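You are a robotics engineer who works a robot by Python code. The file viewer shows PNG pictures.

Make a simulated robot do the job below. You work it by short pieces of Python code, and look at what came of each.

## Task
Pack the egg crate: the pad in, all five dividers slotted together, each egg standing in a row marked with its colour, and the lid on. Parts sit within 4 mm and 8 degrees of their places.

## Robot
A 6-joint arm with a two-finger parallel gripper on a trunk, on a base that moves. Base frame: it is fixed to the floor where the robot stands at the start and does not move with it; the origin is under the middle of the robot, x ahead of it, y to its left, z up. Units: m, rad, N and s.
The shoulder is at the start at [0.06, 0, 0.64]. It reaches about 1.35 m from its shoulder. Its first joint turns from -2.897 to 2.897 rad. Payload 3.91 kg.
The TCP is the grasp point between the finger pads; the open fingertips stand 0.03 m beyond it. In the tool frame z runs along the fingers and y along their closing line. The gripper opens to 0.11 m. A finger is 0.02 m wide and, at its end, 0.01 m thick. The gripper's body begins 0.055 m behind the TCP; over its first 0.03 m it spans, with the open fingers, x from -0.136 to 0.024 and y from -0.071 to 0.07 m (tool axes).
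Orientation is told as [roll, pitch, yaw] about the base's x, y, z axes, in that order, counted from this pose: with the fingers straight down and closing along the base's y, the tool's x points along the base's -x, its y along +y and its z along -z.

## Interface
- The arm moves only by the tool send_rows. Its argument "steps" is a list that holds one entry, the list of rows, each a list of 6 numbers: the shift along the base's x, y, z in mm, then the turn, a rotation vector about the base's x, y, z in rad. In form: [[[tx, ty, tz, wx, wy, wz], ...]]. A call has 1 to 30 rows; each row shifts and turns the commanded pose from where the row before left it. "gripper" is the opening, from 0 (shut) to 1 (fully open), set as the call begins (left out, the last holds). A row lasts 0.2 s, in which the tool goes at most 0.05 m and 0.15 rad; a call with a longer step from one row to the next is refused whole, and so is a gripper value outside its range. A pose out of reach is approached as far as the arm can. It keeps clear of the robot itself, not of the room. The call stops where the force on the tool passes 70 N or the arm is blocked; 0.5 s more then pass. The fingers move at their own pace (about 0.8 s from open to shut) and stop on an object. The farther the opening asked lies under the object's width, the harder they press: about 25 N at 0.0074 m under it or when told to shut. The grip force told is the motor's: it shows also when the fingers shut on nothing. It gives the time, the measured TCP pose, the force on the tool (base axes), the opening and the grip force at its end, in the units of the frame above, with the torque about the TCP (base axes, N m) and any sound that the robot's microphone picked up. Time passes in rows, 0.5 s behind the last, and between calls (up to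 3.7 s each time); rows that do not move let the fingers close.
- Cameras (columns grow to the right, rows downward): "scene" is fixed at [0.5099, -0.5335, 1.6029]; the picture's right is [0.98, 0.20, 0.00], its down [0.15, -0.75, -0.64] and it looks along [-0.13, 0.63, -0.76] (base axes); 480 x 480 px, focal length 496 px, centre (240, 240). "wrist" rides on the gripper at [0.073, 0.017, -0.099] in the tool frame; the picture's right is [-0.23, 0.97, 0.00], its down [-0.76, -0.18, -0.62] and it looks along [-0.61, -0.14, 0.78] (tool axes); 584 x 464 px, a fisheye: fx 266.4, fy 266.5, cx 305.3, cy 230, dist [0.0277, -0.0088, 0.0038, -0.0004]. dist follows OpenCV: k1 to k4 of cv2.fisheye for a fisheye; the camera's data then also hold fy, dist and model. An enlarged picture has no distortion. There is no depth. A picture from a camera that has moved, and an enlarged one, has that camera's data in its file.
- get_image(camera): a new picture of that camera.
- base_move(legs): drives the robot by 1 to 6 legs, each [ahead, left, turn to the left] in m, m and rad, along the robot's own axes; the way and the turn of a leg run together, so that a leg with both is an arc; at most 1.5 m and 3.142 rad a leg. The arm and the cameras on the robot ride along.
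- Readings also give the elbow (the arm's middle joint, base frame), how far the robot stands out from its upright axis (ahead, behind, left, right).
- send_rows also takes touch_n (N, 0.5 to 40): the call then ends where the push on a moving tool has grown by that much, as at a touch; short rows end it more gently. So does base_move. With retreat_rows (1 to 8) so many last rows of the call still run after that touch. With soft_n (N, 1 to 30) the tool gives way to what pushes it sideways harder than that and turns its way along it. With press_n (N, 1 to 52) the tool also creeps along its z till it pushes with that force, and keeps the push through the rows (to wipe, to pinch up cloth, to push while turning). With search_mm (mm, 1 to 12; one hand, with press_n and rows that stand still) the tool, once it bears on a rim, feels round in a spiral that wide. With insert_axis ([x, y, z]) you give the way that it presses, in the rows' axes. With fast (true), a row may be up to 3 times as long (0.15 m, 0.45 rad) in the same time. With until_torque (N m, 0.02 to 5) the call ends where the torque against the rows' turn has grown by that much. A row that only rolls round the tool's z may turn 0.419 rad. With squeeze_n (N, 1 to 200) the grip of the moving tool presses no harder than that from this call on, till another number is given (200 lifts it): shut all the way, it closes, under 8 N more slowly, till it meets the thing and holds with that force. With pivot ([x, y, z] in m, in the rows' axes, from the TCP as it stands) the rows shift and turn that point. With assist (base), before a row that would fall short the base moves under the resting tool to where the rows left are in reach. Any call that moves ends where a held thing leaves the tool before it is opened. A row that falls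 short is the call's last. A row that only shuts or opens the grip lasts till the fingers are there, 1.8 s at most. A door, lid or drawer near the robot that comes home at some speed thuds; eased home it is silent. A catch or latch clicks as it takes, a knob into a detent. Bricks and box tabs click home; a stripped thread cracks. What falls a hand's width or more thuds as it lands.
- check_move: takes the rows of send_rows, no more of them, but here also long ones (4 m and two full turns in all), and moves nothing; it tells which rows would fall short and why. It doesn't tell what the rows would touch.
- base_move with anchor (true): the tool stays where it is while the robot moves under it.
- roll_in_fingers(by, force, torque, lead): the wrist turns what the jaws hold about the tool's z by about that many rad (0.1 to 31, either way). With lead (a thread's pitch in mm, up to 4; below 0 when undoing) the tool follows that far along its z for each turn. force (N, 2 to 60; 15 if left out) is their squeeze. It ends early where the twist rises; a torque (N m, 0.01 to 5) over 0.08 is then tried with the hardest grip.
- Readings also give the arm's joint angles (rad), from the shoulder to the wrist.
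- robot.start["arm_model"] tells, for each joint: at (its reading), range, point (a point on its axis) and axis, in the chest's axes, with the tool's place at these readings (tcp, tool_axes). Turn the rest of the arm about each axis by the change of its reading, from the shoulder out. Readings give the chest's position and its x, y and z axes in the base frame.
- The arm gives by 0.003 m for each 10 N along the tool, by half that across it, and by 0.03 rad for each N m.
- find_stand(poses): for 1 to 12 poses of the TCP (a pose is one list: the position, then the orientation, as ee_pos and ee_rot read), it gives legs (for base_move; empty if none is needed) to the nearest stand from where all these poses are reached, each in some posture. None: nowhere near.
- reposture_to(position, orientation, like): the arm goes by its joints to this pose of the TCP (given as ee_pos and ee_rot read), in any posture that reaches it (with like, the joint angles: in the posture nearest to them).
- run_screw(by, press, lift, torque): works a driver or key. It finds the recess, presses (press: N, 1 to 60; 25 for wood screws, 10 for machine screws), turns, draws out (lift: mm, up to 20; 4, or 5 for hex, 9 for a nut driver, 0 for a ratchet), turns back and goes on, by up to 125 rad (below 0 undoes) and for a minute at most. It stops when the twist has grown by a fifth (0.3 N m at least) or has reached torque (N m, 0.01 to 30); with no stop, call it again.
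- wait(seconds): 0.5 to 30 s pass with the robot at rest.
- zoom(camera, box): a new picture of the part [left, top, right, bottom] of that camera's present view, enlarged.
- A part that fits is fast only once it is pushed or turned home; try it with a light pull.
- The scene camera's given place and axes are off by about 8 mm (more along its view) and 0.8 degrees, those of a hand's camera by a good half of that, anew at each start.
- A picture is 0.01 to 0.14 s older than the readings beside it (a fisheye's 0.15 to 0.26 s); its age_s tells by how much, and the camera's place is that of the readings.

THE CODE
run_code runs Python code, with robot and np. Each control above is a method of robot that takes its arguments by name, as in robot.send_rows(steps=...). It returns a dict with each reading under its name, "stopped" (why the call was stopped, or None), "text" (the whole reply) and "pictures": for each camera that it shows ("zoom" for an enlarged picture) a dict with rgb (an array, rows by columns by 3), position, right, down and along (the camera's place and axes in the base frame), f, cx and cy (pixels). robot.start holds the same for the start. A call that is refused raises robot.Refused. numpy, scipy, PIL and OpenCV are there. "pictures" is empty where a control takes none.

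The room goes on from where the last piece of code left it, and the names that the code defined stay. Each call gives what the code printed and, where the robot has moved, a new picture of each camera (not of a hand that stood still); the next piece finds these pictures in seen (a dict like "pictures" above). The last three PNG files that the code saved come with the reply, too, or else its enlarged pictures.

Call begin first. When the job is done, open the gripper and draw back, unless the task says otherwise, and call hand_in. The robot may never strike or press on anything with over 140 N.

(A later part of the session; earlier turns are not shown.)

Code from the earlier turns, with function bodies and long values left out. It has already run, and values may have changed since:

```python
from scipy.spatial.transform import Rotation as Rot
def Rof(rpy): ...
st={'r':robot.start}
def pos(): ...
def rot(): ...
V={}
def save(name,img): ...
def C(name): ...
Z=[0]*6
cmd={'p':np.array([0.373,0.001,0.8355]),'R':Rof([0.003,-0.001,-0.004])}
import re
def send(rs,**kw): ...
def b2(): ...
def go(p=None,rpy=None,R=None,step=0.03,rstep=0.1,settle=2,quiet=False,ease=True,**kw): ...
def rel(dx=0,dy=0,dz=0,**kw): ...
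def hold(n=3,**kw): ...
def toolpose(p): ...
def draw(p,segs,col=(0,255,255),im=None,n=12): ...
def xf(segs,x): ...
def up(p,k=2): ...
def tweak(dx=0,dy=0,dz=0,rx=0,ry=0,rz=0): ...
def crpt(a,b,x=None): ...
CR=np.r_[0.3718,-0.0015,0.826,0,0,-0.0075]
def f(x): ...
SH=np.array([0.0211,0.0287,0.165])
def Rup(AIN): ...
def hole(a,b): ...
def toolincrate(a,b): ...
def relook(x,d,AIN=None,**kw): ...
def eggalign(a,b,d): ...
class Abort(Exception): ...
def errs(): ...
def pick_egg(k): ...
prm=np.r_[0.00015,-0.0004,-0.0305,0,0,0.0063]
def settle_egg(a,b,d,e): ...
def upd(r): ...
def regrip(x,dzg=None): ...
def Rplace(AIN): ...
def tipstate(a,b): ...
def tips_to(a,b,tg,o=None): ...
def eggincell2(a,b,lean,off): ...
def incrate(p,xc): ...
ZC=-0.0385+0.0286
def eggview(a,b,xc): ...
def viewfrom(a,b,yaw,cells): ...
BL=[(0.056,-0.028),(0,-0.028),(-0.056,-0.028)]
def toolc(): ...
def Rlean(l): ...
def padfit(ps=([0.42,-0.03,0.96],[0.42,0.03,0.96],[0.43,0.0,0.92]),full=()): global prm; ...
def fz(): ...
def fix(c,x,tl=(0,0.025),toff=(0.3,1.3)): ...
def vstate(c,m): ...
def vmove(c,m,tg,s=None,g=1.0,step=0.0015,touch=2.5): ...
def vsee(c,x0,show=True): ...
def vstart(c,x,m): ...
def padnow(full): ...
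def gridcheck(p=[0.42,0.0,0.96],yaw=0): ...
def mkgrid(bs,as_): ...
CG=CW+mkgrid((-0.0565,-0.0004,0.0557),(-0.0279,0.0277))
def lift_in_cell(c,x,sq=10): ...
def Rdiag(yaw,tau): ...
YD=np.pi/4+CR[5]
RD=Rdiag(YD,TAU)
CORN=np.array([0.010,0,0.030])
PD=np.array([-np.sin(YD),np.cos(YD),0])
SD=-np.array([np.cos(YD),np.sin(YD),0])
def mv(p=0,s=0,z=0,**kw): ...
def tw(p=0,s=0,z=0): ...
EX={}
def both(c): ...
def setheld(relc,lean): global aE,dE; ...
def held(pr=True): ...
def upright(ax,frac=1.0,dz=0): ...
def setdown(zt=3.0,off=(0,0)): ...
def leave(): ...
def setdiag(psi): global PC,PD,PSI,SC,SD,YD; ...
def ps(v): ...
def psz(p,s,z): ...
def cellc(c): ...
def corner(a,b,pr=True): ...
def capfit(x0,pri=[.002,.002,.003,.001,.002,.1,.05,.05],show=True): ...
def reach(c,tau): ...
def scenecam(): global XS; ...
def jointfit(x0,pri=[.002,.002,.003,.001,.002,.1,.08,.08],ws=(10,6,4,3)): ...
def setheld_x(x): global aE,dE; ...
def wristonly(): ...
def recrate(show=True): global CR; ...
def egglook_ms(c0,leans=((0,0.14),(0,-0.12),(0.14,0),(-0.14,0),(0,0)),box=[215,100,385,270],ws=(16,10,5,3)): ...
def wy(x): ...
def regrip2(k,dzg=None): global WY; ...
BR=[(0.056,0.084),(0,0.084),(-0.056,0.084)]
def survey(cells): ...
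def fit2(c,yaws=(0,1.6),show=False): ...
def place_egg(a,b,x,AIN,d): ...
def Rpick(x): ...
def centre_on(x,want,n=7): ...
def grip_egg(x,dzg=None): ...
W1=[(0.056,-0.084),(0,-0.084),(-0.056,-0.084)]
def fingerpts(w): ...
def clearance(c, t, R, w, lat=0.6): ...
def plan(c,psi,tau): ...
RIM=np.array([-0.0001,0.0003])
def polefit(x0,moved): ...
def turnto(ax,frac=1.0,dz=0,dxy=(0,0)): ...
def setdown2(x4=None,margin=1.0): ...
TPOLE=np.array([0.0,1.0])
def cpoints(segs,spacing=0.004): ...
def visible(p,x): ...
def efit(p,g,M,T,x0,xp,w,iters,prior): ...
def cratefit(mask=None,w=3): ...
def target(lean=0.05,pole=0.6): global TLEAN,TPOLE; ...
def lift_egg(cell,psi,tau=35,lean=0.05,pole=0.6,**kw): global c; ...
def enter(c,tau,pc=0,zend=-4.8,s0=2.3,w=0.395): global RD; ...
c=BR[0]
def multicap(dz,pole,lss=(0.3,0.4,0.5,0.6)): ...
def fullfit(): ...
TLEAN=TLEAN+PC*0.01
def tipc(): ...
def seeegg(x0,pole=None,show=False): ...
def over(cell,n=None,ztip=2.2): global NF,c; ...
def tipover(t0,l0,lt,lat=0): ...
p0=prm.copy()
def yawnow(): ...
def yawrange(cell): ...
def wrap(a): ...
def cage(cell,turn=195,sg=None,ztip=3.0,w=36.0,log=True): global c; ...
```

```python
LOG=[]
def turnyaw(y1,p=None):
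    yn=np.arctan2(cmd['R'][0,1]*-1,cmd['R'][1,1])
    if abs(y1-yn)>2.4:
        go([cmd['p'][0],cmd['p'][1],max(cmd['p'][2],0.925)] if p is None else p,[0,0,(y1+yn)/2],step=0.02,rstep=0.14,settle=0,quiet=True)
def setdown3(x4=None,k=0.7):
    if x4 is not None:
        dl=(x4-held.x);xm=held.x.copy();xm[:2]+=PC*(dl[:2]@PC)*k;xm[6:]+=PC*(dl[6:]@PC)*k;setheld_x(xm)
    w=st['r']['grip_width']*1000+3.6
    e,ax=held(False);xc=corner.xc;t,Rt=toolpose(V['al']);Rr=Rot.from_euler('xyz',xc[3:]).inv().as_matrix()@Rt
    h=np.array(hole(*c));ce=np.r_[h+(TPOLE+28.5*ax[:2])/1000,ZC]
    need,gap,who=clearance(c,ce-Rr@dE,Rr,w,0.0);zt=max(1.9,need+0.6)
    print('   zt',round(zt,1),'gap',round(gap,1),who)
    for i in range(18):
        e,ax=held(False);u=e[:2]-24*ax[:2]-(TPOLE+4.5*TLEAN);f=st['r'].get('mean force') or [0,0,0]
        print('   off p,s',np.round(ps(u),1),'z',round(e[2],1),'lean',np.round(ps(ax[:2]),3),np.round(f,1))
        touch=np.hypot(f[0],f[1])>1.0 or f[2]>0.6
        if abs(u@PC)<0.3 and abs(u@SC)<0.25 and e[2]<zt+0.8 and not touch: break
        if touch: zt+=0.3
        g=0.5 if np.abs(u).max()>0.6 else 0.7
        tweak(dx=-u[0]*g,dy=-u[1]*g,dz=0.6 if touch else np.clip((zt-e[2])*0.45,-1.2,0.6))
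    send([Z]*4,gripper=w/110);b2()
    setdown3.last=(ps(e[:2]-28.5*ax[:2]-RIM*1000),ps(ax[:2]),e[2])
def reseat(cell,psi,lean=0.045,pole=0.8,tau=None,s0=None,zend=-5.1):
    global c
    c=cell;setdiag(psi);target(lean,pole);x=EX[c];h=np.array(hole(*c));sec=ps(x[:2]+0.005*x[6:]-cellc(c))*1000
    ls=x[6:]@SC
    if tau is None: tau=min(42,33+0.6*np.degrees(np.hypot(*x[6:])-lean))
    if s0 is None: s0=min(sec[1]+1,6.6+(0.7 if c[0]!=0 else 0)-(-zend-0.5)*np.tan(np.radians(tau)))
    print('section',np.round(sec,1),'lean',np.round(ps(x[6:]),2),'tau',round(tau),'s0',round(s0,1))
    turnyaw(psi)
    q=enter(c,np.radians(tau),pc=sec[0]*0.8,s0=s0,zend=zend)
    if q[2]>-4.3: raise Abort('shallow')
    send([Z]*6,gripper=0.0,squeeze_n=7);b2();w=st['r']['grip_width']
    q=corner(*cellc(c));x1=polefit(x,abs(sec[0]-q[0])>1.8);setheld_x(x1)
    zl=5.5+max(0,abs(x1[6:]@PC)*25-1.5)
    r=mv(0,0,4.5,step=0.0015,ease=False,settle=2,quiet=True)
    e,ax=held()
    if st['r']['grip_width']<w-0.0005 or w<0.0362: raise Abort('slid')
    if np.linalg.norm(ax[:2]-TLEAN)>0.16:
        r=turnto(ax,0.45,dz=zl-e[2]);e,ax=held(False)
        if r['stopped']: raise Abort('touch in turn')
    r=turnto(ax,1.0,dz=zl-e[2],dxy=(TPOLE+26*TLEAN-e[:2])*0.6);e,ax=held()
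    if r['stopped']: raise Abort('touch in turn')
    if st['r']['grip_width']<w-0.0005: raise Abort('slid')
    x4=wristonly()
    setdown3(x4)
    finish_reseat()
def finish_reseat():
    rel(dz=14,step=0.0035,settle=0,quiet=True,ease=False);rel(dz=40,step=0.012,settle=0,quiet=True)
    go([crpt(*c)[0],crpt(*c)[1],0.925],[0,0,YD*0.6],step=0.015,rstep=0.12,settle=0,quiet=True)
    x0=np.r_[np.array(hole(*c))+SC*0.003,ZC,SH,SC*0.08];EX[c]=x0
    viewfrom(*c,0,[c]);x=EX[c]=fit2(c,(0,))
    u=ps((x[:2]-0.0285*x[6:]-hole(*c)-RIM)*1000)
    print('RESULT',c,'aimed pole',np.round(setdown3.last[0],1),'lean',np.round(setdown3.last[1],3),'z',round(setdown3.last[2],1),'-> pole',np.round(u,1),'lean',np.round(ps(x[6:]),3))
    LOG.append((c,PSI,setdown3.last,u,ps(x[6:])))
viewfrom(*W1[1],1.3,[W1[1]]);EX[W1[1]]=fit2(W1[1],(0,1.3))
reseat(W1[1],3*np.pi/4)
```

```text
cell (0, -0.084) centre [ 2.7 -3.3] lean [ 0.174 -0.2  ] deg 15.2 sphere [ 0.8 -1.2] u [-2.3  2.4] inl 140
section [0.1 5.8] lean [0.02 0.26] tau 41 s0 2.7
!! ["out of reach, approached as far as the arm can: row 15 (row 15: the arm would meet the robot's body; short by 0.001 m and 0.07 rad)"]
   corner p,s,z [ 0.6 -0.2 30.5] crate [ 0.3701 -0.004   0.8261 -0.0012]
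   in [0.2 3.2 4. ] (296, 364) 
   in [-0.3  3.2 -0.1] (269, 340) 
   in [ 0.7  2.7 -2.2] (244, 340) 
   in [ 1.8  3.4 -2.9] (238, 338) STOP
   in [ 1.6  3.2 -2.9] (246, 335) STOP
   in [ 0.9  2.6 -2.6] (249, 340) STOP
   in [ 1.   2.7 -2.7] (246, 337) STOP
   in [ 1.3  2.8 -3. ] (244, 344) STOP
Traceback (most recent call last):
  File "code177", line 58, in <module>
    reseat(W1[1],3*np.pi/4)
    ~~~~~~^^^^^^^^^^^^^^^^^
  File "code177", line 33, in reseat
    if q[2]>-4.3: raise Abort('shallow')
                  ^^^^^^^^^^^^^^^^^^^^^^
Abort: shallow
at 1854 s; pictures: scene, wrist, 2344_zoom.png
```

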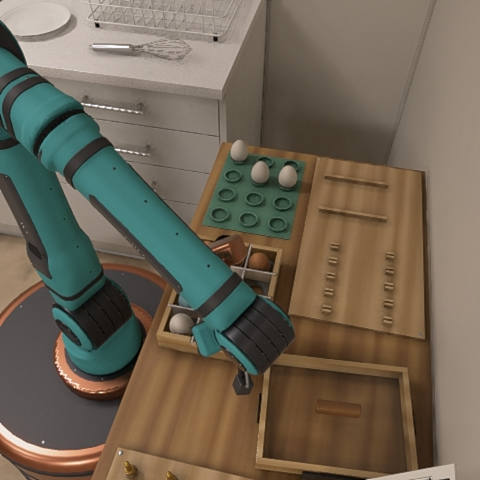

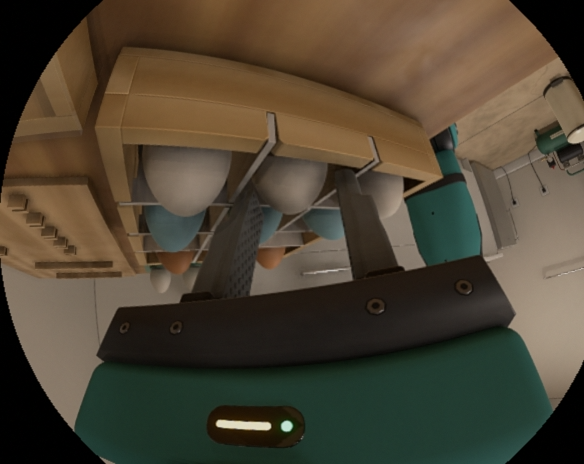

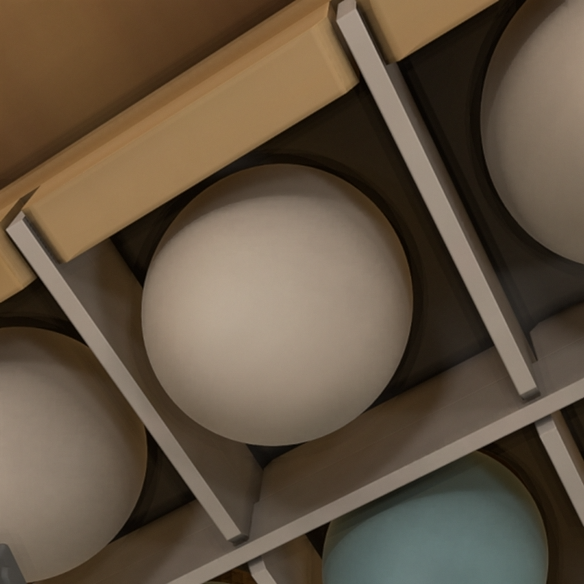

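```python
print(st['r'].get('mean force'),st['r']['contact_force'])
def descend(a,b,s0,zend,pc=0):
    q=corner(a,b,pr=False)
    for i in range(10):
        pt=pc if q[2]>5 else 0
        dz=max(-4 if q[2]>1 else -1.8,(zend-q[2])*0.8)
        if q[2]<-1 and (abs(q[0])>1.0 or q[1]-s0>1.0): dz=0
        r=mv((pt-q[0])*0.55,(s0-q[1])*0.5,dz,step=0.001,touch_n=1.5,ease=False,quiet=True)
        q=corner(a,b,pr=False);print('   in',np.round(q,1),cratefit.q,'STOP' if r['stopped'] else '')
        if (r['stopped'] and q[2]<zend+0.9) or q[2]<zend+0.5: break
        if r['stopped']:
            mv(-q[0]*0.6,(s0-q[1])*0.5-0.3,1.0,step=0.001,ease=False,quiet=True);q=corner(a,b,pr=False)
    return q
def enter(c,tau,pc=0,zend=-4.8,s0=2.3,w=0.39):
    global RD
    RD=Rdiag(YD,tau);a,b=cellc(c)
    tg=crpt(a,b)+[0,0,0.03]-RD@CORN+[-0.001,0.0,0]+SD*s0/1000+PD*pc/1000
    if cmd['p'][2]<0.92: go([cmd['p'][0],cmd['p'][1],0.925],step=0.012,settle=0,quiet=True)
    r=go(tg+[0,0,0.035],R=RD,gripper=w,step=0.02,rstep=0.09,settle=0,quiet=True)
    if r['stopped']: raise Abort(r['stopped'])
    r=go(tg,step=0.008,settle=3,quiet=True)
    if r['stopped'] or np.linalg.norm(pos()-cmd['p'])>0.008: raise Abort('not there')
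    q=corner(a,b)
    r=mv(pc-q[0],s0-q[1],8-q[2],step=0.005,touch_n=2,quiet=True)
    if r['stopped']: raise Abort('touch high')
    for i in range(4):
        q=corner(a,b,pr=False)
        if abs(q[0]-pc)<0.6 and abs(q[1]-s0)<0.8: break
        tw((pc-q[0])*0.6,(s0-q[1])*0.6)
    return descend(a,b,s0,zend,pc)
def grip_and_set(x):
    sec=ps(x[:2]+0.005*x[6:]-cellc(c))*1000
    send([Z]*6,gripper=0.0,squeeze_n=7);b2();w=st['r']['grip_width']
    q=corner(*cellc(c));x1=polefit(x,abs(sec[0]-q[0])>1.8);setheld_x(x1)
    zl=5.5+max(0,abs(x1[6:]@PC)*25-1.5)
    r=mv(0,0,4.5,step=0.0015,ease=False,settle=2,quiet=True)
    e,ax=held()
    if st['r']['grip_width']<w-0.0005 or w<0.0362: raise Abort('slid')
    if np.linalg.norm(ax[:2]-TLEAN)>0.16:
        r=turnto(ax,0.45,dz=zl-e[2]);e,ax=held(False)
        if r['stopped']: raise Abort('touch in turn')
    r=turnto(ax,1.0,dz=zl-e[2],dxy=(TPOLE+26*TLEAN-e[:2])*0.6);e,ax=held()
    if r['stopped']: raise Abort('touch in turn')
    if st['r']['grip_width']<w-0.0005: raise Abort('slid')
    x4=wristonly()
    setdown3(x4)
    finish_reseat()
def reseat(cell,psi,lean=0.045,pole=0.8,tau=36,s0=None,zend=-5.1):
    global c
    c=cell;setdiag(psi);target(lean,pole);x=EX[c];sec=ps(x[:2]+0.005*x[6:]-cellc(c))*1000
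    if s0 is None: s0=min(sec[1]+1,5.5-(-zend-0.5)*np.tan(np.radians(tau)))
    print('section',np.round(sec,1),'lean',np.round(ps(x[6:]),2),'tau',round(tau),'s0',round(s0,1))
    turnyaw(psi)
    q=enter(c,np.radians(tau),pc=sec[0]*0.8,s0=s0,zend=zend)
    if q[2]>-4.2: raise Abort('shallow')
    grip_and_set(x)
mv(-0.6,-0.6,5,step=0.0015,ease=False,quiet=True)
Rn=Rdiag(YD,np.radians(35));cc=cmd['p']+cmd['R']@CORN
go(cc-Rn@CORN,R=Rn,step=0.002,rstep=0.03,touch_n=2)
q=descend(*cellc(c),2.3,-5.1)
if q[2]>-4.2: raise Abort('shallow')
grip_and_set(EX[c])
```

```text
None [-0.5, 0.1, 0.3]
t 1857.4 cmd [ 0.3781 -0.0964  0.8569] err [-2.7  2.5  0.8] rot [0.02, -0.567, 2.256] F [-0.21, -0.41, 0.71] T [-0.02, -0.01, 0.03] w 0.0431 ff 0.0  
   in [-0.4  1.8 -2.7] (283, 344) 
   in [ 0.7  3.2 -3.2] (245, 337) STOP
   in [ 0.9  2.7 -3.3] (250, 341) 
   in [ 1.   3.5 -3.3] (234, 332) STOP
   in [ 0.5  2.5 -2.9] (254, 341) STOP
   in [ 0.2  1.9 -3.5] (244, 336) 
   in [ 0.6  2.3 -3.6] (250, 343) STOP
   in [ 0.   2.2 -2.6] (247, 352) STOP
   in [-0.5  1.7 -2.5] (257, 347) 
   in [ 0.1  1.9 -3.3] (250, 345) STOP
Traceback (most recent call last):
  File "code178", line 61, in <module>
    if q[2]>-4.2: raise Abort('shallow')
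                  ^^^^^^^^^^^^^^^^^^^^^^
Abort: shallow
at 1874 s; pictures: scene, wrist
```

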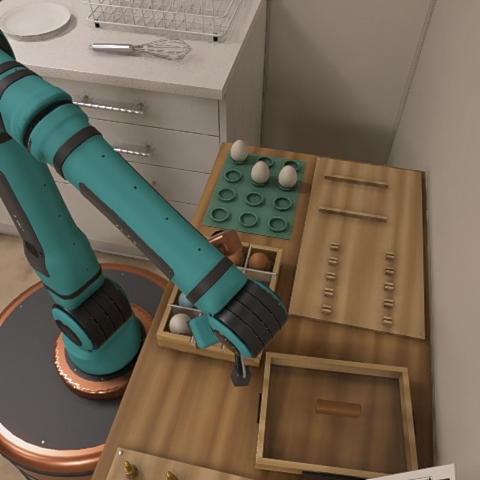

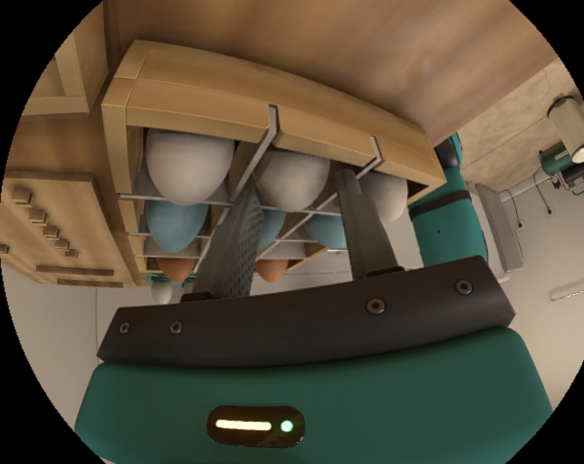

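```python
print(Rot.from_matrix(rot()@cmd['R'].T).as_rotvec(),(pos()-cmd['p'])*1000)
mv(0,0,7,step=0.002,ease=False,quiet=True)
def resync(th=0.025):
    dv=Rot.from_matrix(rot()@cmd['R'].T).as_rotvec()
    if np.linalg.norm(dv)>th:
        print('   resync',np.round(dv,3));cmd['R']=rot();return True
    return False
resync()
Rn=Rdiag(YD,np.radians(36));cc=cmd['p']+cmd['R']@CORN
go(cc-Rn@CORN,R=Rn,step=0.002,rstep=0.03,touch_n=2)
print(Rot.from_matrix(rot()@cmd['R'].T).as_rotvec())
q=corner(*cellc(c));print(cratefit.q)
save('m2',draw(up(C('al')),xf(CG,corner.xc)))
```

```text
[-0.0413 -0.0182 -0.0861] [ 0.1173  1.8354 -1.2671]
   resync [-0.041 -0.018 -0.086]
t 1877.1 cmd [ 0.3788 -0.0959  0.8599] err [0.3 2.2 0.9] rot [0.002, -0.628, 2.355] F [-0.28, 0.16, -0.25] T [0.03, 0.01, 0.0] w 0.043 ff 0.0  
[-0.0014  0.0009  0.0046]
   corner p,s,z [-1.2  1.8  4.1] crate [ 0.3708 -0.0039  0.8246 -0.0016]
(323, 402)
at 1877 s; pictures: scene, wrist, m2.png
```

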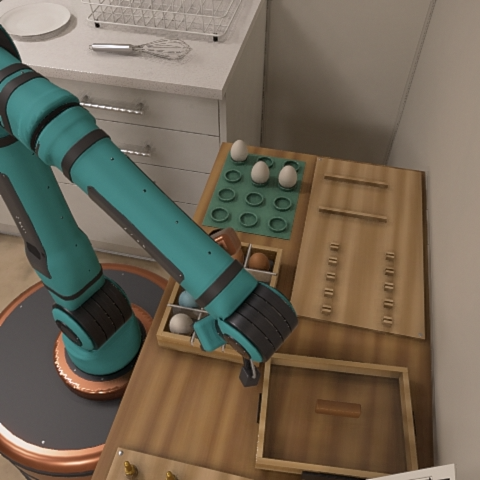

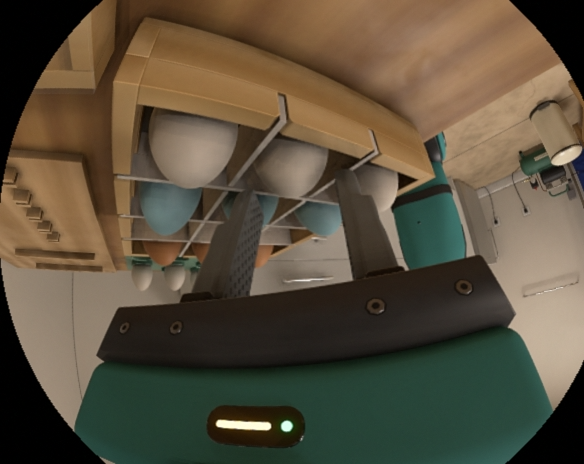

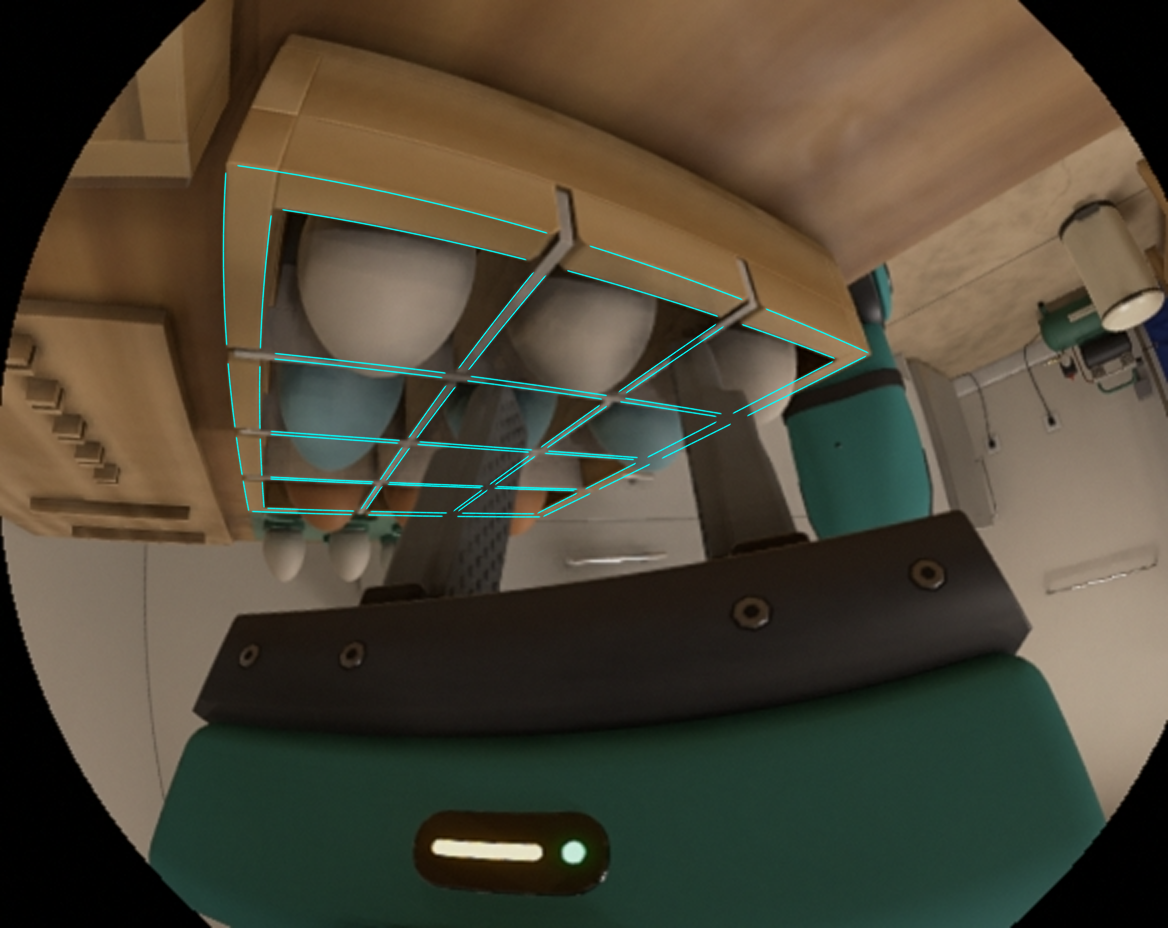

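```python
def enter(c,tau,pc=0,zend=-4.8,s0=2.3,w=0.39):
    global RD
    RD=Rdiag(YD,tau);a,b=cellc(c)
    tg=crpt(a,b)+[0,0,0.03]-RD@CORN+[-0.001,0.0,0]+SD*s0/1000+PD*pc/1000
    if cmd['p'][2]<0.92: go([cmd['p'][0],cmd['p'][1],0.925],step=0.012,settle=0,quiet=True)
    r=go(tg+[0,0,0.035],R=RD,gripper=w,step=0.02,rstep=0.09,settle=2,quiet=True)
    if r['stopped']: raise Abort(r['stopped'])
    resync()
    r=go(tg,R=RD,step=0.008,rstep=0.04,settle=3,quiet=True)
    if r['stopped'] or np.linalg.norm(pos()-cmd['p'])>0.008 or resync(): raise Abort('not there')
    q=corner(a,b)
    r=mv(pc-q[0],s0-q[1],8-q[2],step=0.005,touch_n=2,quiet=True)
    if r['stopped']: raise Abort('touch high')
    for i in range(4):
        q=corner(a,b,pr=False)
        if abs(q[0]-pc)<0.6 and abs(q[1]-s0)<0.8: break
        tw((pc-q[0])*0.6,(s0-q[1])*0.6)
    return descend(a,b,s0,zend,pc)
q=descend(*cellc(c),2.2,-5.1)
if q[2]>-4.2: raise Abort('shallow')
grip_and_set(EX[c])
```

```text
in [ 0.2  0.7 -0.1] (317, 391) 
   in [-0.5  2.4 -1.9] (286, 368) 
   in [-0.1  1.8 -3.6] (287, 366) 
   in [ 0.4  2.2 -4.7] (270, 346) 
t 1883.5 cmd [ 0.3789 -0.0973  0.851 ] err [-0.4  2.2  0.1] rot [0.005, -0.629, 2.354] F [0.03, 0.04, 0.04] T [0.0, 0.01, 0.0] w 0.0384 ff 7.1  
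   corner p,s,z [-0.3  2.2 -5.7] crate [ 0.3703 -0.003   0.826  -0.002 ]
   gripped: centre p,s [0.7 4.4] z -0.9 lean p,s [0.023 0.268] expected s 0.265 pole shift [-0.  -0.1] inl 19 25
   held: centre xy [ 2.9 -2.5] z 3.4 lean [ 0.171 -0.204] pole [-2.   3.4] corner [-0.8  2.  -1.4]
   held: centre xy [ 1.1 -2. ] z 5.7 lean [ 0.034 -0.038] pole [ 0.1 -1. ] corner [ 0.  -0.6  0.2]
wrist only: centre [0.3257 0.2647] 0.10047156852601921 lean [-0.0436  0.0605] 36 32
   zt 4.7 gap 0.4 (0, -0.028)
   off p,s [1.7 0.3] z 5.7 lean [-0.029  0.051] [-0.1  0.2 -0.4]
   off p,s [0.2 0.7] z 5.4 lean [-0.029  0.051] [-0.1 -0.1 -1.1]
   off p,s [0.4 0.2] z 5.3 lean [-0.029  0.051] [-0.1  0.1 -0.5]
   off p,s [ 0.2 -0.4] z 4.3 lean [-0.029  0.05 ] [ 0.2 -0.1 -0.9]
   off p,s [-0.8  0.8] z 5.1 lean [-0.029  0.051] [-0.  -0.  -0.3]
   off p,s [-0.8  0.8] z 5.1 lean [-0.029  0.051] [-0.2  0.2 -0.4]
   off p,s [-0.2  1.1] z 4.1 lean [-0.029  0.051] [ 0.  -0.  -0.8]
   off p,s [ 0.4 -0.2] z 4.0 lean [-0.029  0.051] [-0.1  0.2 -0.5]
   off p,s [-0.6 -0.3] z 4.0 lean [-0.029  0.051] [ 0.2 -0.  -0.4]
   off p,s [-0.2 -0.2] z 5.0 lean [-0.029  0.051] [-0.1  0.  -0.6]
t 1897.4 cmd [ 0.3728 -0.0889  0.8576] err [ 0.2  1.9 -1. ] rot [0.03, -0.408, 2.342] F [0.04, -0.06, -0.33] T [0.0, -0.02, -0.01] w 0.0425 ff 0.1  
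cell (0, -0.084) centre [-0.2 -4.4] lean [ 0.002 -0.187] deg 10.7 sphere [-0.2 -2.4] u [-0.2  1. ] inl 72
RESULT (0, -0.084) aimed pole [-0.1  0.6] lean [-0.029  0.051] z 5.0 -> pole [-0.4 -0.6] lean [0.131 0.133]
at 1907 s; pictures: scene, wrist, m.png
```

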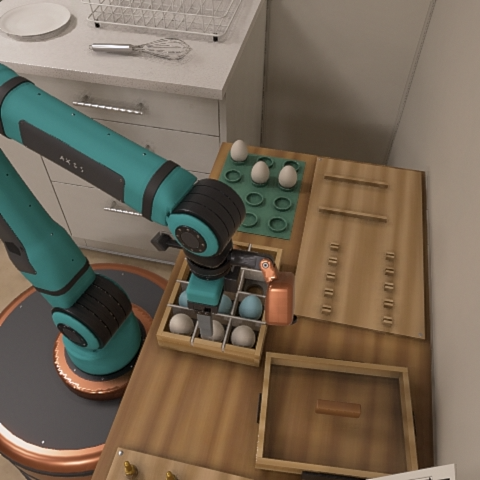

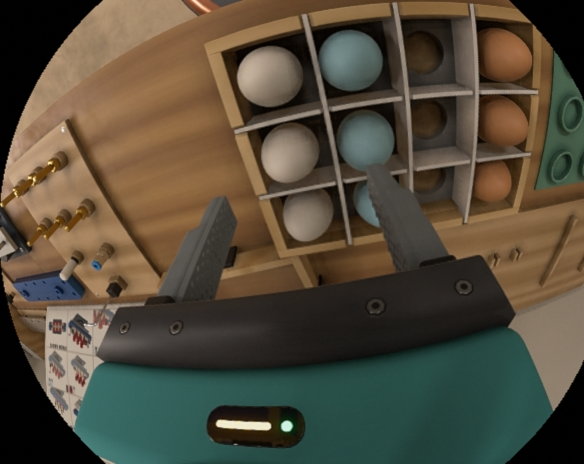

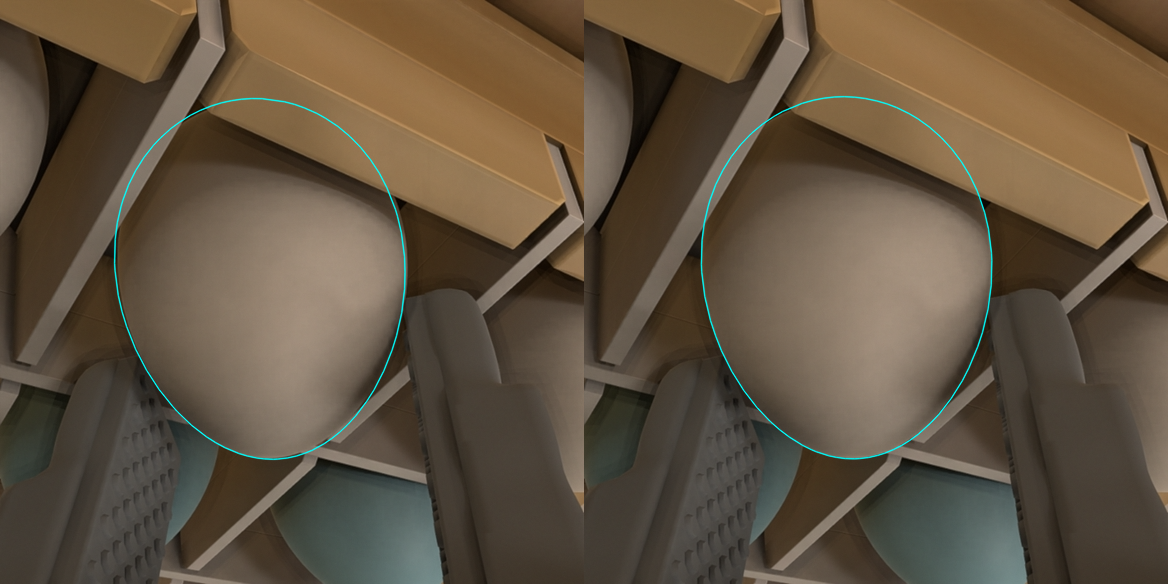

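```python
recrate(False)
padfit(full=BL+BR+W1);print(prm)
survey(BR+BL[::-1]+W1)
```

```text
fit [ 0.3706 -0.0039  0.8258  0.002  -0.0045 -0.0063] n 512 inl 503 med 0.24
fit [ 0.371  -0.0025  0.8268  0.0033 -0.0043 -0.0036] n 535 inl 509 med 0.24
CR [ 0.3708 -0.0032  0.826   0.      0.     -0.005 ]
[ 0.3723 -0.004   0.826   0.0015 -0.0044 -0.0045] [ 0.0001 -0.0004 -0.0323 -0.0001 -0.0001  0.008 ]
[ 0.3721 -0.0035  0.8257  0.0027 -0.0036 -0.0029] [-0.0001 -0.0008 -0.0319  0.0002  0.0003  0.0087]
[ 0.3708 -0.004   0.8249  0.0016 -0.0036 -0.0048] [ 0.0001 -0.0007 -0.0315  0.0001 -0.0004  0.0093]
[ 0.     -0.0006 -0.0319  0.      0.      0.0087]
cell (0.056, 0.084) centre [-2.8 -2.6] lean [-0.122 -0.138] deg 10.6 sphere [-1.5 -1.1] u [0.6 1.4] inl 58
cell (0, 0.084) centre [-0.2  3.9] lean [-0.001  0.146] deg 8.3 sphere [-0.2  2.4] u [-0.2 -0.2] inl 57
cell (-0.056, 0.084) centre [0.7 3.3] lean [0.053 0.099] deg 6.4 sphere [0.2 2.3] u [-0.8  0.5] inl 54
cell (-0.056, -0.028) centre [-2.2 -4.1] lean [-0.071 -0.216] deg 13.0 sphere [-1.5 -1.9] u [-0.2  2. ] inl 67
cell (0, -0.028) centre [ 2.3 -3. ] lean [ 0.133 -0.162] deg 12.0 sphere [ 0.9 -1.3] u [-1.5  1.7] inl 72
cell (0.056, -0.028) centre [1.6 4.3] lean [0.083 0.225] deg 13.7 sphere [0.7 1.9] u [-0.8 -2.1] inl 72
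cell (0.056, -0.084) centre [-0.1 -3.1] lean [ 0.004 -0.177] deg 10.1 sphere [-0.2 -1.3] u [-0.2  1.9] inl 72
cell (0, -0.084) centre [-0.4 -4.3] lean [ 0.003 -0.187] deg 10.7 sphere [-0.4 -2.3] u [-0.5  1.1] inl 72
cell (-0.056, -0.084) centre [-3.4 -2.8] lean [-0.131 -0.169] deg 12.3 sphere [-2.  -1.1] u [0.4 2. ] inl 66
at 1937 s; pictures: scene, wrist, m2.png
```

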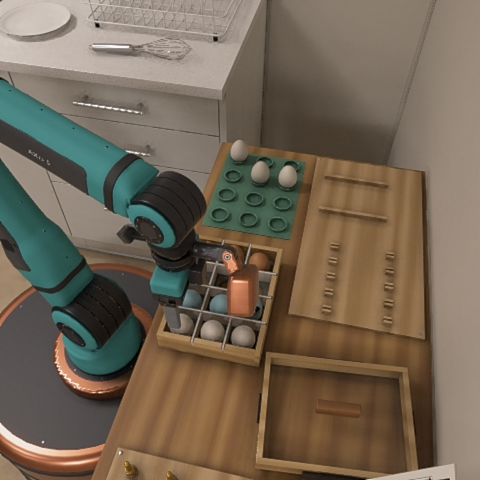

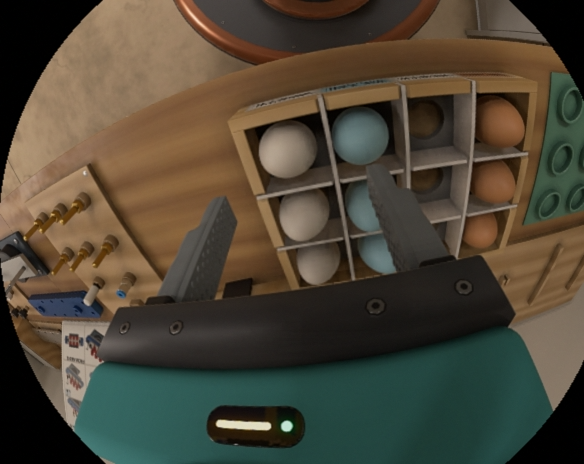

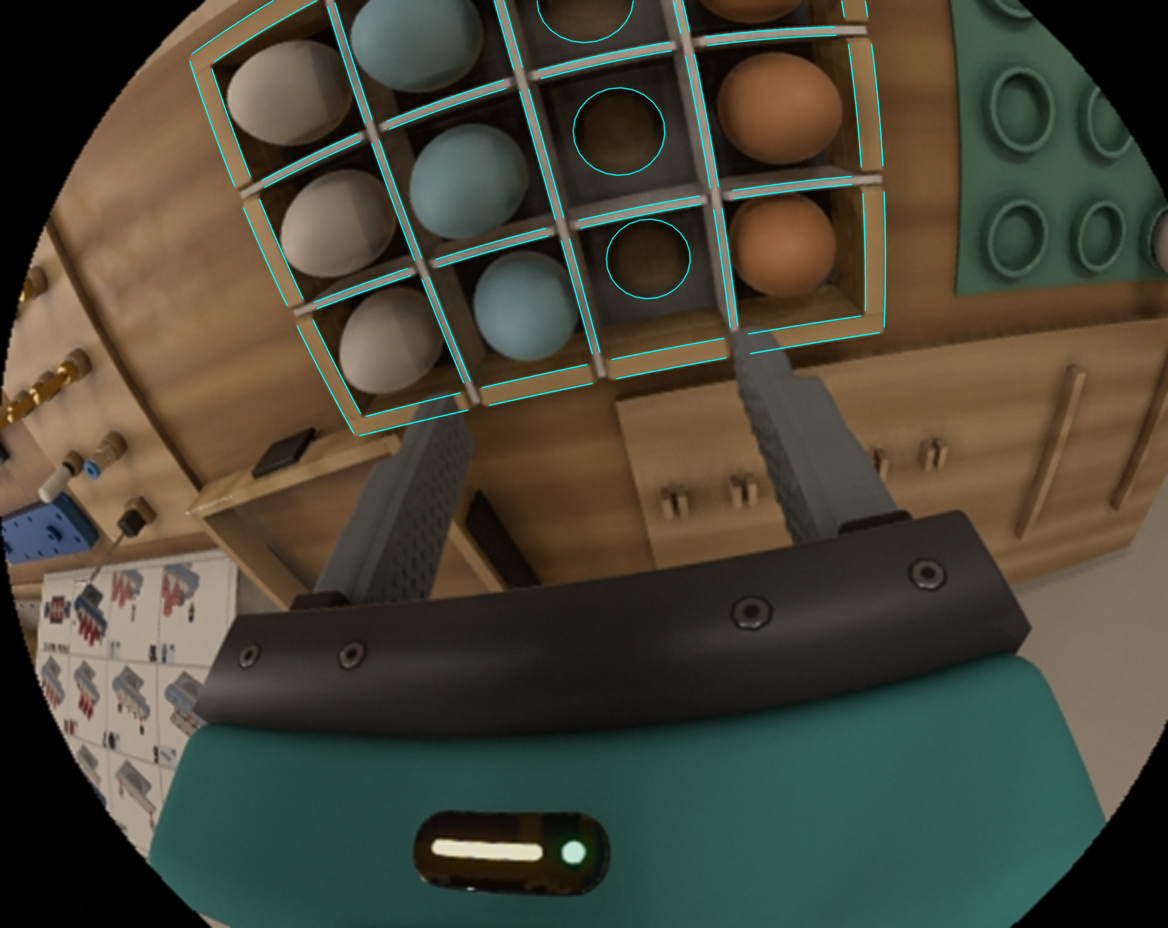

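```python
def target2(x,lean=0.07,gap=0.35):
    global TLEAN,TPOLE,TSPH
    sp=(x[:2]-0.0105*x[6:]-hole(*c)-RIM)*1000;n=x[6:]/np.linalg.norm(x[6:])
    rho=np.clip(np.linalg.norm(sp),1.5,2.4) if n@SC>0.85 else 1.9
    TLEAN=SC*lean;TSPH=RIM*1000+SC*(rho-gap);TPOLE=TSPH-18*TLEAN;print('   rho',round(rho,2))
def setdown3(x4=None,k=0.3):
    if x4 is not None:
        dl=(x4-held.x);xm=held.x.copy();xm[:2]+=PC*(dl[:2]@PC)*k;xm[6:]+=PC*(dl[6:]@PC)*k;setheld_x(xm)
    w=st['r']['grip_width']*1000+3.6
    e,ax=held(False);xc=corner.xc;t,Rt=toolpose(V['al']);Rr=Rot.from_euler('xyz',xc[3:]).inv().as_matrix()@Rt
    h=np.array(hole(*c));ce=np.r_[h+(TSPH+10.5*ax[:2])/1000,ZC]
    need,gap,who=clearance(c,ce-Rr@dE,Rr,w,0.0);zt=max(2.2,need+0.7)
    print('   zt',round(zt,1),'gap',round(gap,1),who)
    for i in range(20):
        e,ax=held(False);u=e[:2]-10.5*ax[:2]-TSPH;f=st['r'].get('mean force') or [0,0,0]
        touch=np.hypot(f[0],f[1])>1.0 or f[2]>0.6
        if touch: print('   touch',np.round(f,1))
        if abs(u@PC)<0.4 and abs(u@SC)<0.22 and e[2]<zt+0.8 and not touch: break
        if touch: zt+=0.3
        g=0.5 if np.abs(u).max()>0.6 else 0.7
        tweak(dx=-u[0]*g,dy=-u[1]*g,dz=0.6 if touch else np.clip((zt-e[2])*0.45,-1.2,0.6))
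    print('   tries',i,'off p,s',np.round(ps(u),1),'z',round(e[2],1),'lean',np.round(ps(ax[:2]),3))
    send([Z]*2,gripper=w/110);b2()
    q=corner(*cellc(c),pr=False);e2,ax2=held(False);print('   after opening the hand had moved',np.round(ps(e2-e),1),round((e2-e)[2],1))
    setdown3.last=(ps(e[:2]-28.5*ax[:2]-RIM*1000),ps(ax[:2]),e[2])
def reseat(cell,psi,lean=0.07,gap=0.35,tau=36,s0=None,zend=-5.0):
    global c
    c=cell;setdiag(psi);x=EX[c];target2(x,lean,gap);sec=ps(x[:2]+0.005*x[6:]-cellc(c))*1000
    if s0 is None: s0=min(sec[1]+1,5.5-(-zend-0.5)*np.tan(np.radians(tau)))
    print('section',np.round(sec,1),'lean',np.round(ps(x[6:]),2),'tau',round(tau),'s0',round(s0,1))
    turnyaw(psi)
    q=enter(c,np.radians(tau),pc=sec[0]*0.8,s0=s0,zend=zend)
    if q[2]>-4.2: raise Abort('shallow')
    grip_and_set(x)
reseat(BL[1],3*np.pi/4)
```

```text
rho 1.84
section [0.9 5.4] lean [0.02 0.21] tau 36 s0 2.2
   corner p,s,z [ 0.5  1.  31.9] crate [ 0.3705 -0.0018  0.8265 -0.0007]
   in [1.7 1.6 4. ] (387, 442) 
   in [-0.3  1.5 -0.2] (364, 417) 
   in [-0.8  2.5 -2.1] (342, 398) 
   in [ 0.5  2.  -4.1] (318, 386) 
   in [ 0.5  2.1 -4.1] (318, 386) 
   in [-0.1  2.8 -5.1] (309, 379) 
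t 1960.3 cmd [ 0.3787 -0.0411  0.8493] err [-1.3  1.5  2.1] rot [-0.002, -0.629, 2.357] F [-0.16, -0.32, 1.69] T [-0.03, 0.04, -0.02] w 0.0377 ff 6.4  
   corner p,s,z [ 0.2  2.  -4.9] crate [ 0.3688 -0.0026  0.8257 -0.0018]
   gripped: centre p,s [0.1 3.7] z -0.6 lean p,s [0.006 0.209] expected s 0.209 pole shift [-0. -0.] inl 31 31
   held: centre xy [ 3.  -2.2] z 3.4 lean [ 0.142 -0.151] pole [-1.1  2.1] corner [-0.5  2.  -0.9]
Traceback (most recent call last):
  File "code182", line 35, in <module>
    reseat(BL[1],3*np.pi/4)
    ~~~~~~^^^^^^^^^^^^^^^^^
  File "code182", line 34, in reseat
    grip_and_set(x)
    ~~~~~~~~~~~~^^^
  File "code178", line 38, in grip_and_set
    if st['r']['grip_width']<w-0.0005 or w<0.0362: raise Abort('slid')
                                                   ^^^^^^^^^^^^^^^^^^^
Abort: slid
at 1962 s; pictures: scene, wrist, 2519_zoom.png
```

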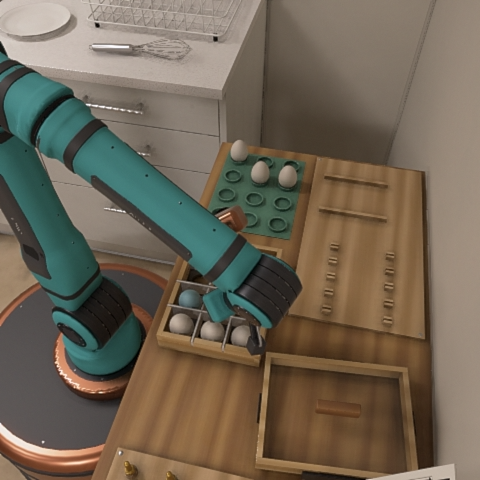

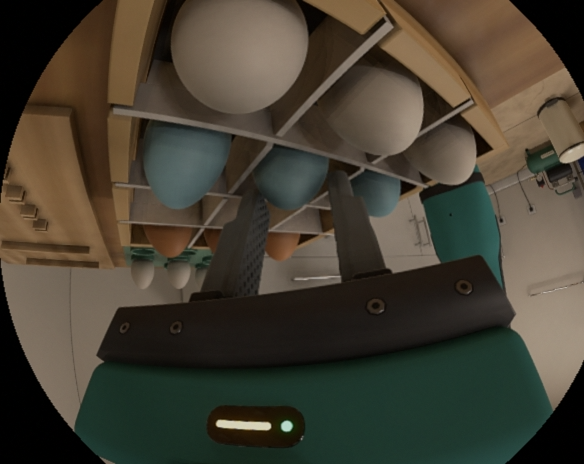

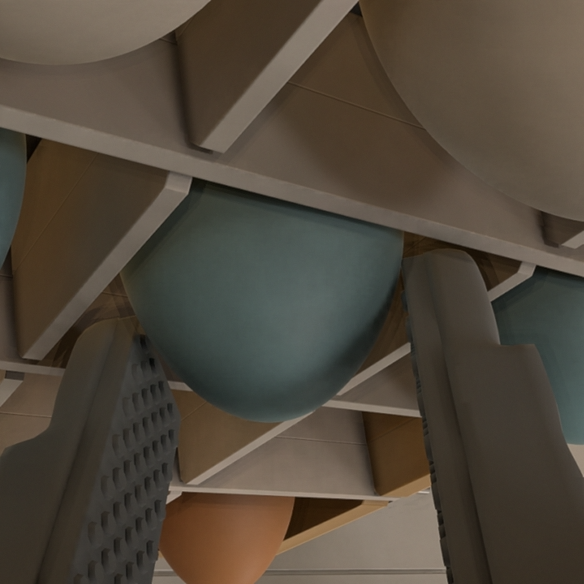

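```python
print(st['r']['grip_width'],st['r'].get('mean force'))
send([Z]*3,gripper=0.39);b2()
rel(dz=14,step=0.0035,settle=0,quiet=True,ease=False);rel(dz=40,step=0.012,settle=0,quiet=True)
go([crpt(*c)[0],crpt(*c)[1],0.925],[0,0,YD*0.6],step=0.015,rstep=0.12,settle=0,quiet=True)
viewfrom(*c,1.3,[c]);viewfrom(*c,0,[c]);EX[c]=fit2(c,(0,1.3),show=True)
```

```text
0.0348 [0.33, 0.0, -0.61]
t 1962.6 cmd [ 0.3787 -0.0411  0.8538] err [0.3 2.4 1.2] rot [0.0, -0.631, 2.355] F [-0.07, -0.2, -0.18] T [0.01, 0.0, 0.03] w 0.0427 ff 0.0  
cell (0, -0.028) centre [ 2.2 -2.6] lean [ 0.228 -0.175] deg 16.5 sphere [-0.2 -0.8] u [-4.3  2.4] inl 137
at 1974 s; pictures: scene, wrist, m.png
```

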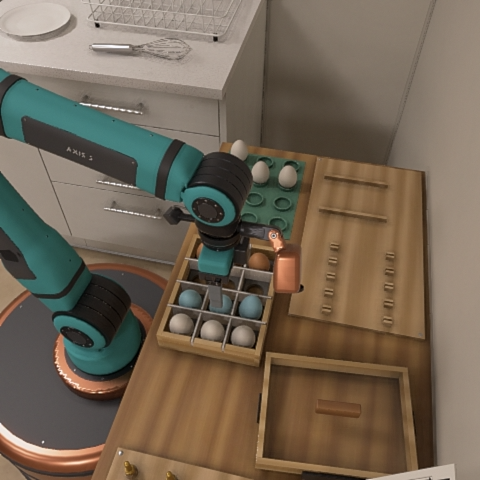

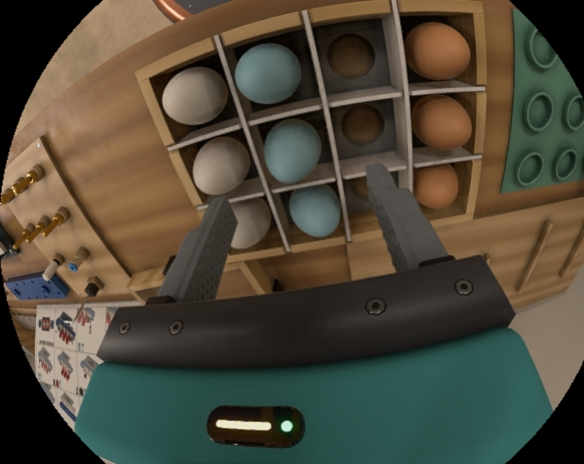

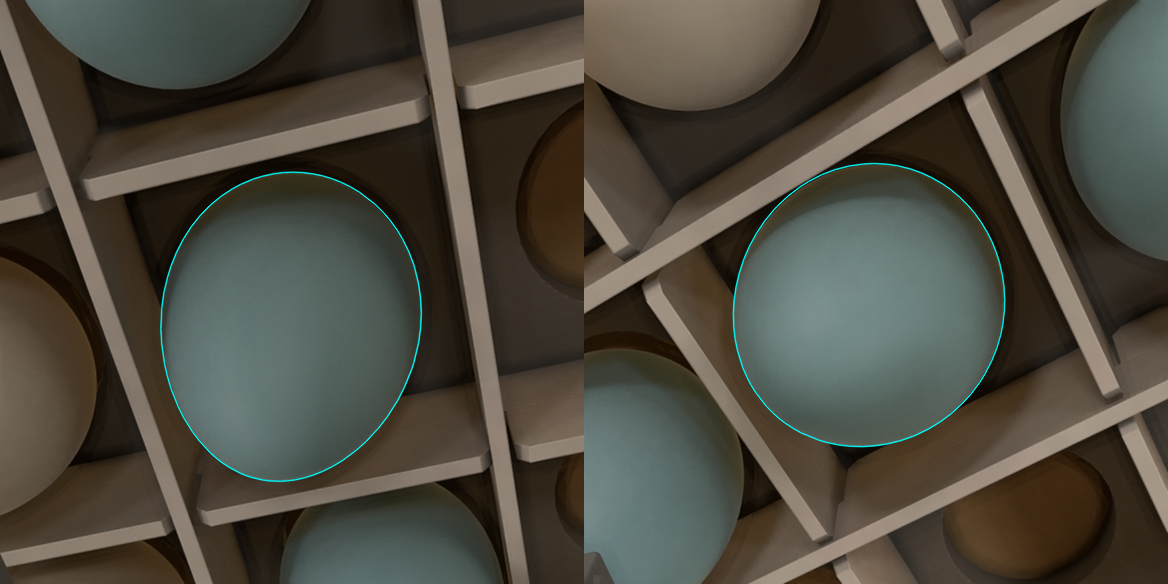

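```python
def target2(x,lean=0.07,gap=0.35,rho=None):
    global TLEAN,TPOLE,TSPH
    sp=(x[:2]-0.0105*x[6:]-hole(*c)-RIM)*1000;n=x[6:]/np.linalg.norm(x[6:])
    if rho is None: rho=np.clip(np.linalg.norm(sp),1.5,2.4) if (n@SC>0.85 and np.linalg.norm(x[6:])<0.235) else 1.9
    TLEAN=SC*lean;TSPH=RIM*1000+SC*(rho-gap);TPOLE=TSPH-18*TLEAN;print('   rho',round(rho,2))
def reseat(cell,psi,lean=0.07,gap=0.35,tau=36,s0=2.0,zend=-5.8,rho=None):
    global c
    c=cell;setdiag(psi);x=EX[c];target2(x,lean,gap,rho);sec=ps(x[:2]+0.005*x[6:]-cellc(c))*1000
    print('section',np.round(sec,1),'lean',np.round(ps(x[6:]),2),'tau',round(tau),'s0',round(s0,1))
    turnyaw(psi)
    q=enter(c,np.radians(tau),pc=sec[0]*0.8,s0=s0,zend=zend,w=0.386)
    if q[2]>-5.1: raise Abort('shallow')
    grip_and_set(x)
reseat(BL[1],3*np.pi/4,rho=1.84)
```

```text
rho 1.84
section [0.3 5.5] lean [-0.04  0.28] tau 36 s0 2.0
   corner p,s,z [-0.1  0.9 32.1] crate [ 0.3705 -0.0028  0.8266 -0.0008]
   in [-0.6  1.6  4.8] (384, 442) 
   in [-0.4  2.7  0.9] (360, 416) 
   in [-0.2  2.2 -1.1] (338, 407) 
   in [ 0.3  2.5 -3.1] (339, 389) 
   in [ 0.7  2.6 -5.4] (300, 367) 
t 1993.2 cmd [ 0.3776 -0.0408  0.8486] err [2.2 1.6 3.3] rot [0.002, -0.639, 2.357] F [-0.78, 0.33, 0.63] T [0.01, 0.0, 0.02] w 0.0368 ff 4.1  
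   corner p,s,z [ 0.   2.3 -4.9] crate [ 0.3705 -0.0025  0.8267 -0.0028]
   gripped: centre p,s [-0.2  3.8] z -1.5 lean p,s [-0.053  0.293] expected s 0.285 pole shift [ 0.1 -0.1] inl 29 30
   held: centre xy [ 1.7 -3.6] z 2.9 lean [ 0.24  -0.167] pole [-5.1  1.1] corner [ 1.5  2.3 -0.5]
   held: centre xy [ 2.2 -0.7] z 4.8 lean [ 0.051 -0.051] pole [0.8 0.8] corner [-0.6 -0.8  0.7]
wrist only: centre [0.1439 0.4274] 0.4581269219222118 lean [-0.0079  0.0903] 41 39
   zt 3.5 gap 4.9 (-0.056, -0.028)
   tries 3 off p,s [-0.2  0.1] z 3.7 lean [-0.002  0.072]
t 2001.2 cmd [ 0.3687 -0.0359  0.8543] err [2.4 1.1 3.7] rot [-0.053, -0.414, 2.382] F [-0.04, -0.23, -0.29] T [-0.01, 0.0, -0.01] w 0.0404 ff 0.0  
   after opening the hand had moved [0.5 0. ] 0.1
cell (0, -0.028) centre [ 2.1 -2.7] lean [ 0.104 -0.152] deg 10.5 sphere [ 1.  -1.1] u [-0.9  1.6] inl 72
RESULT (0, -0.028) aimed pole [-0.2  0.3] lean [-0.002  0.072] z 3.7 -> pole [-0.4 -1.5] lean [0.034 0.181]
at 2011 s; pictures: scene, wrist, m.png
```

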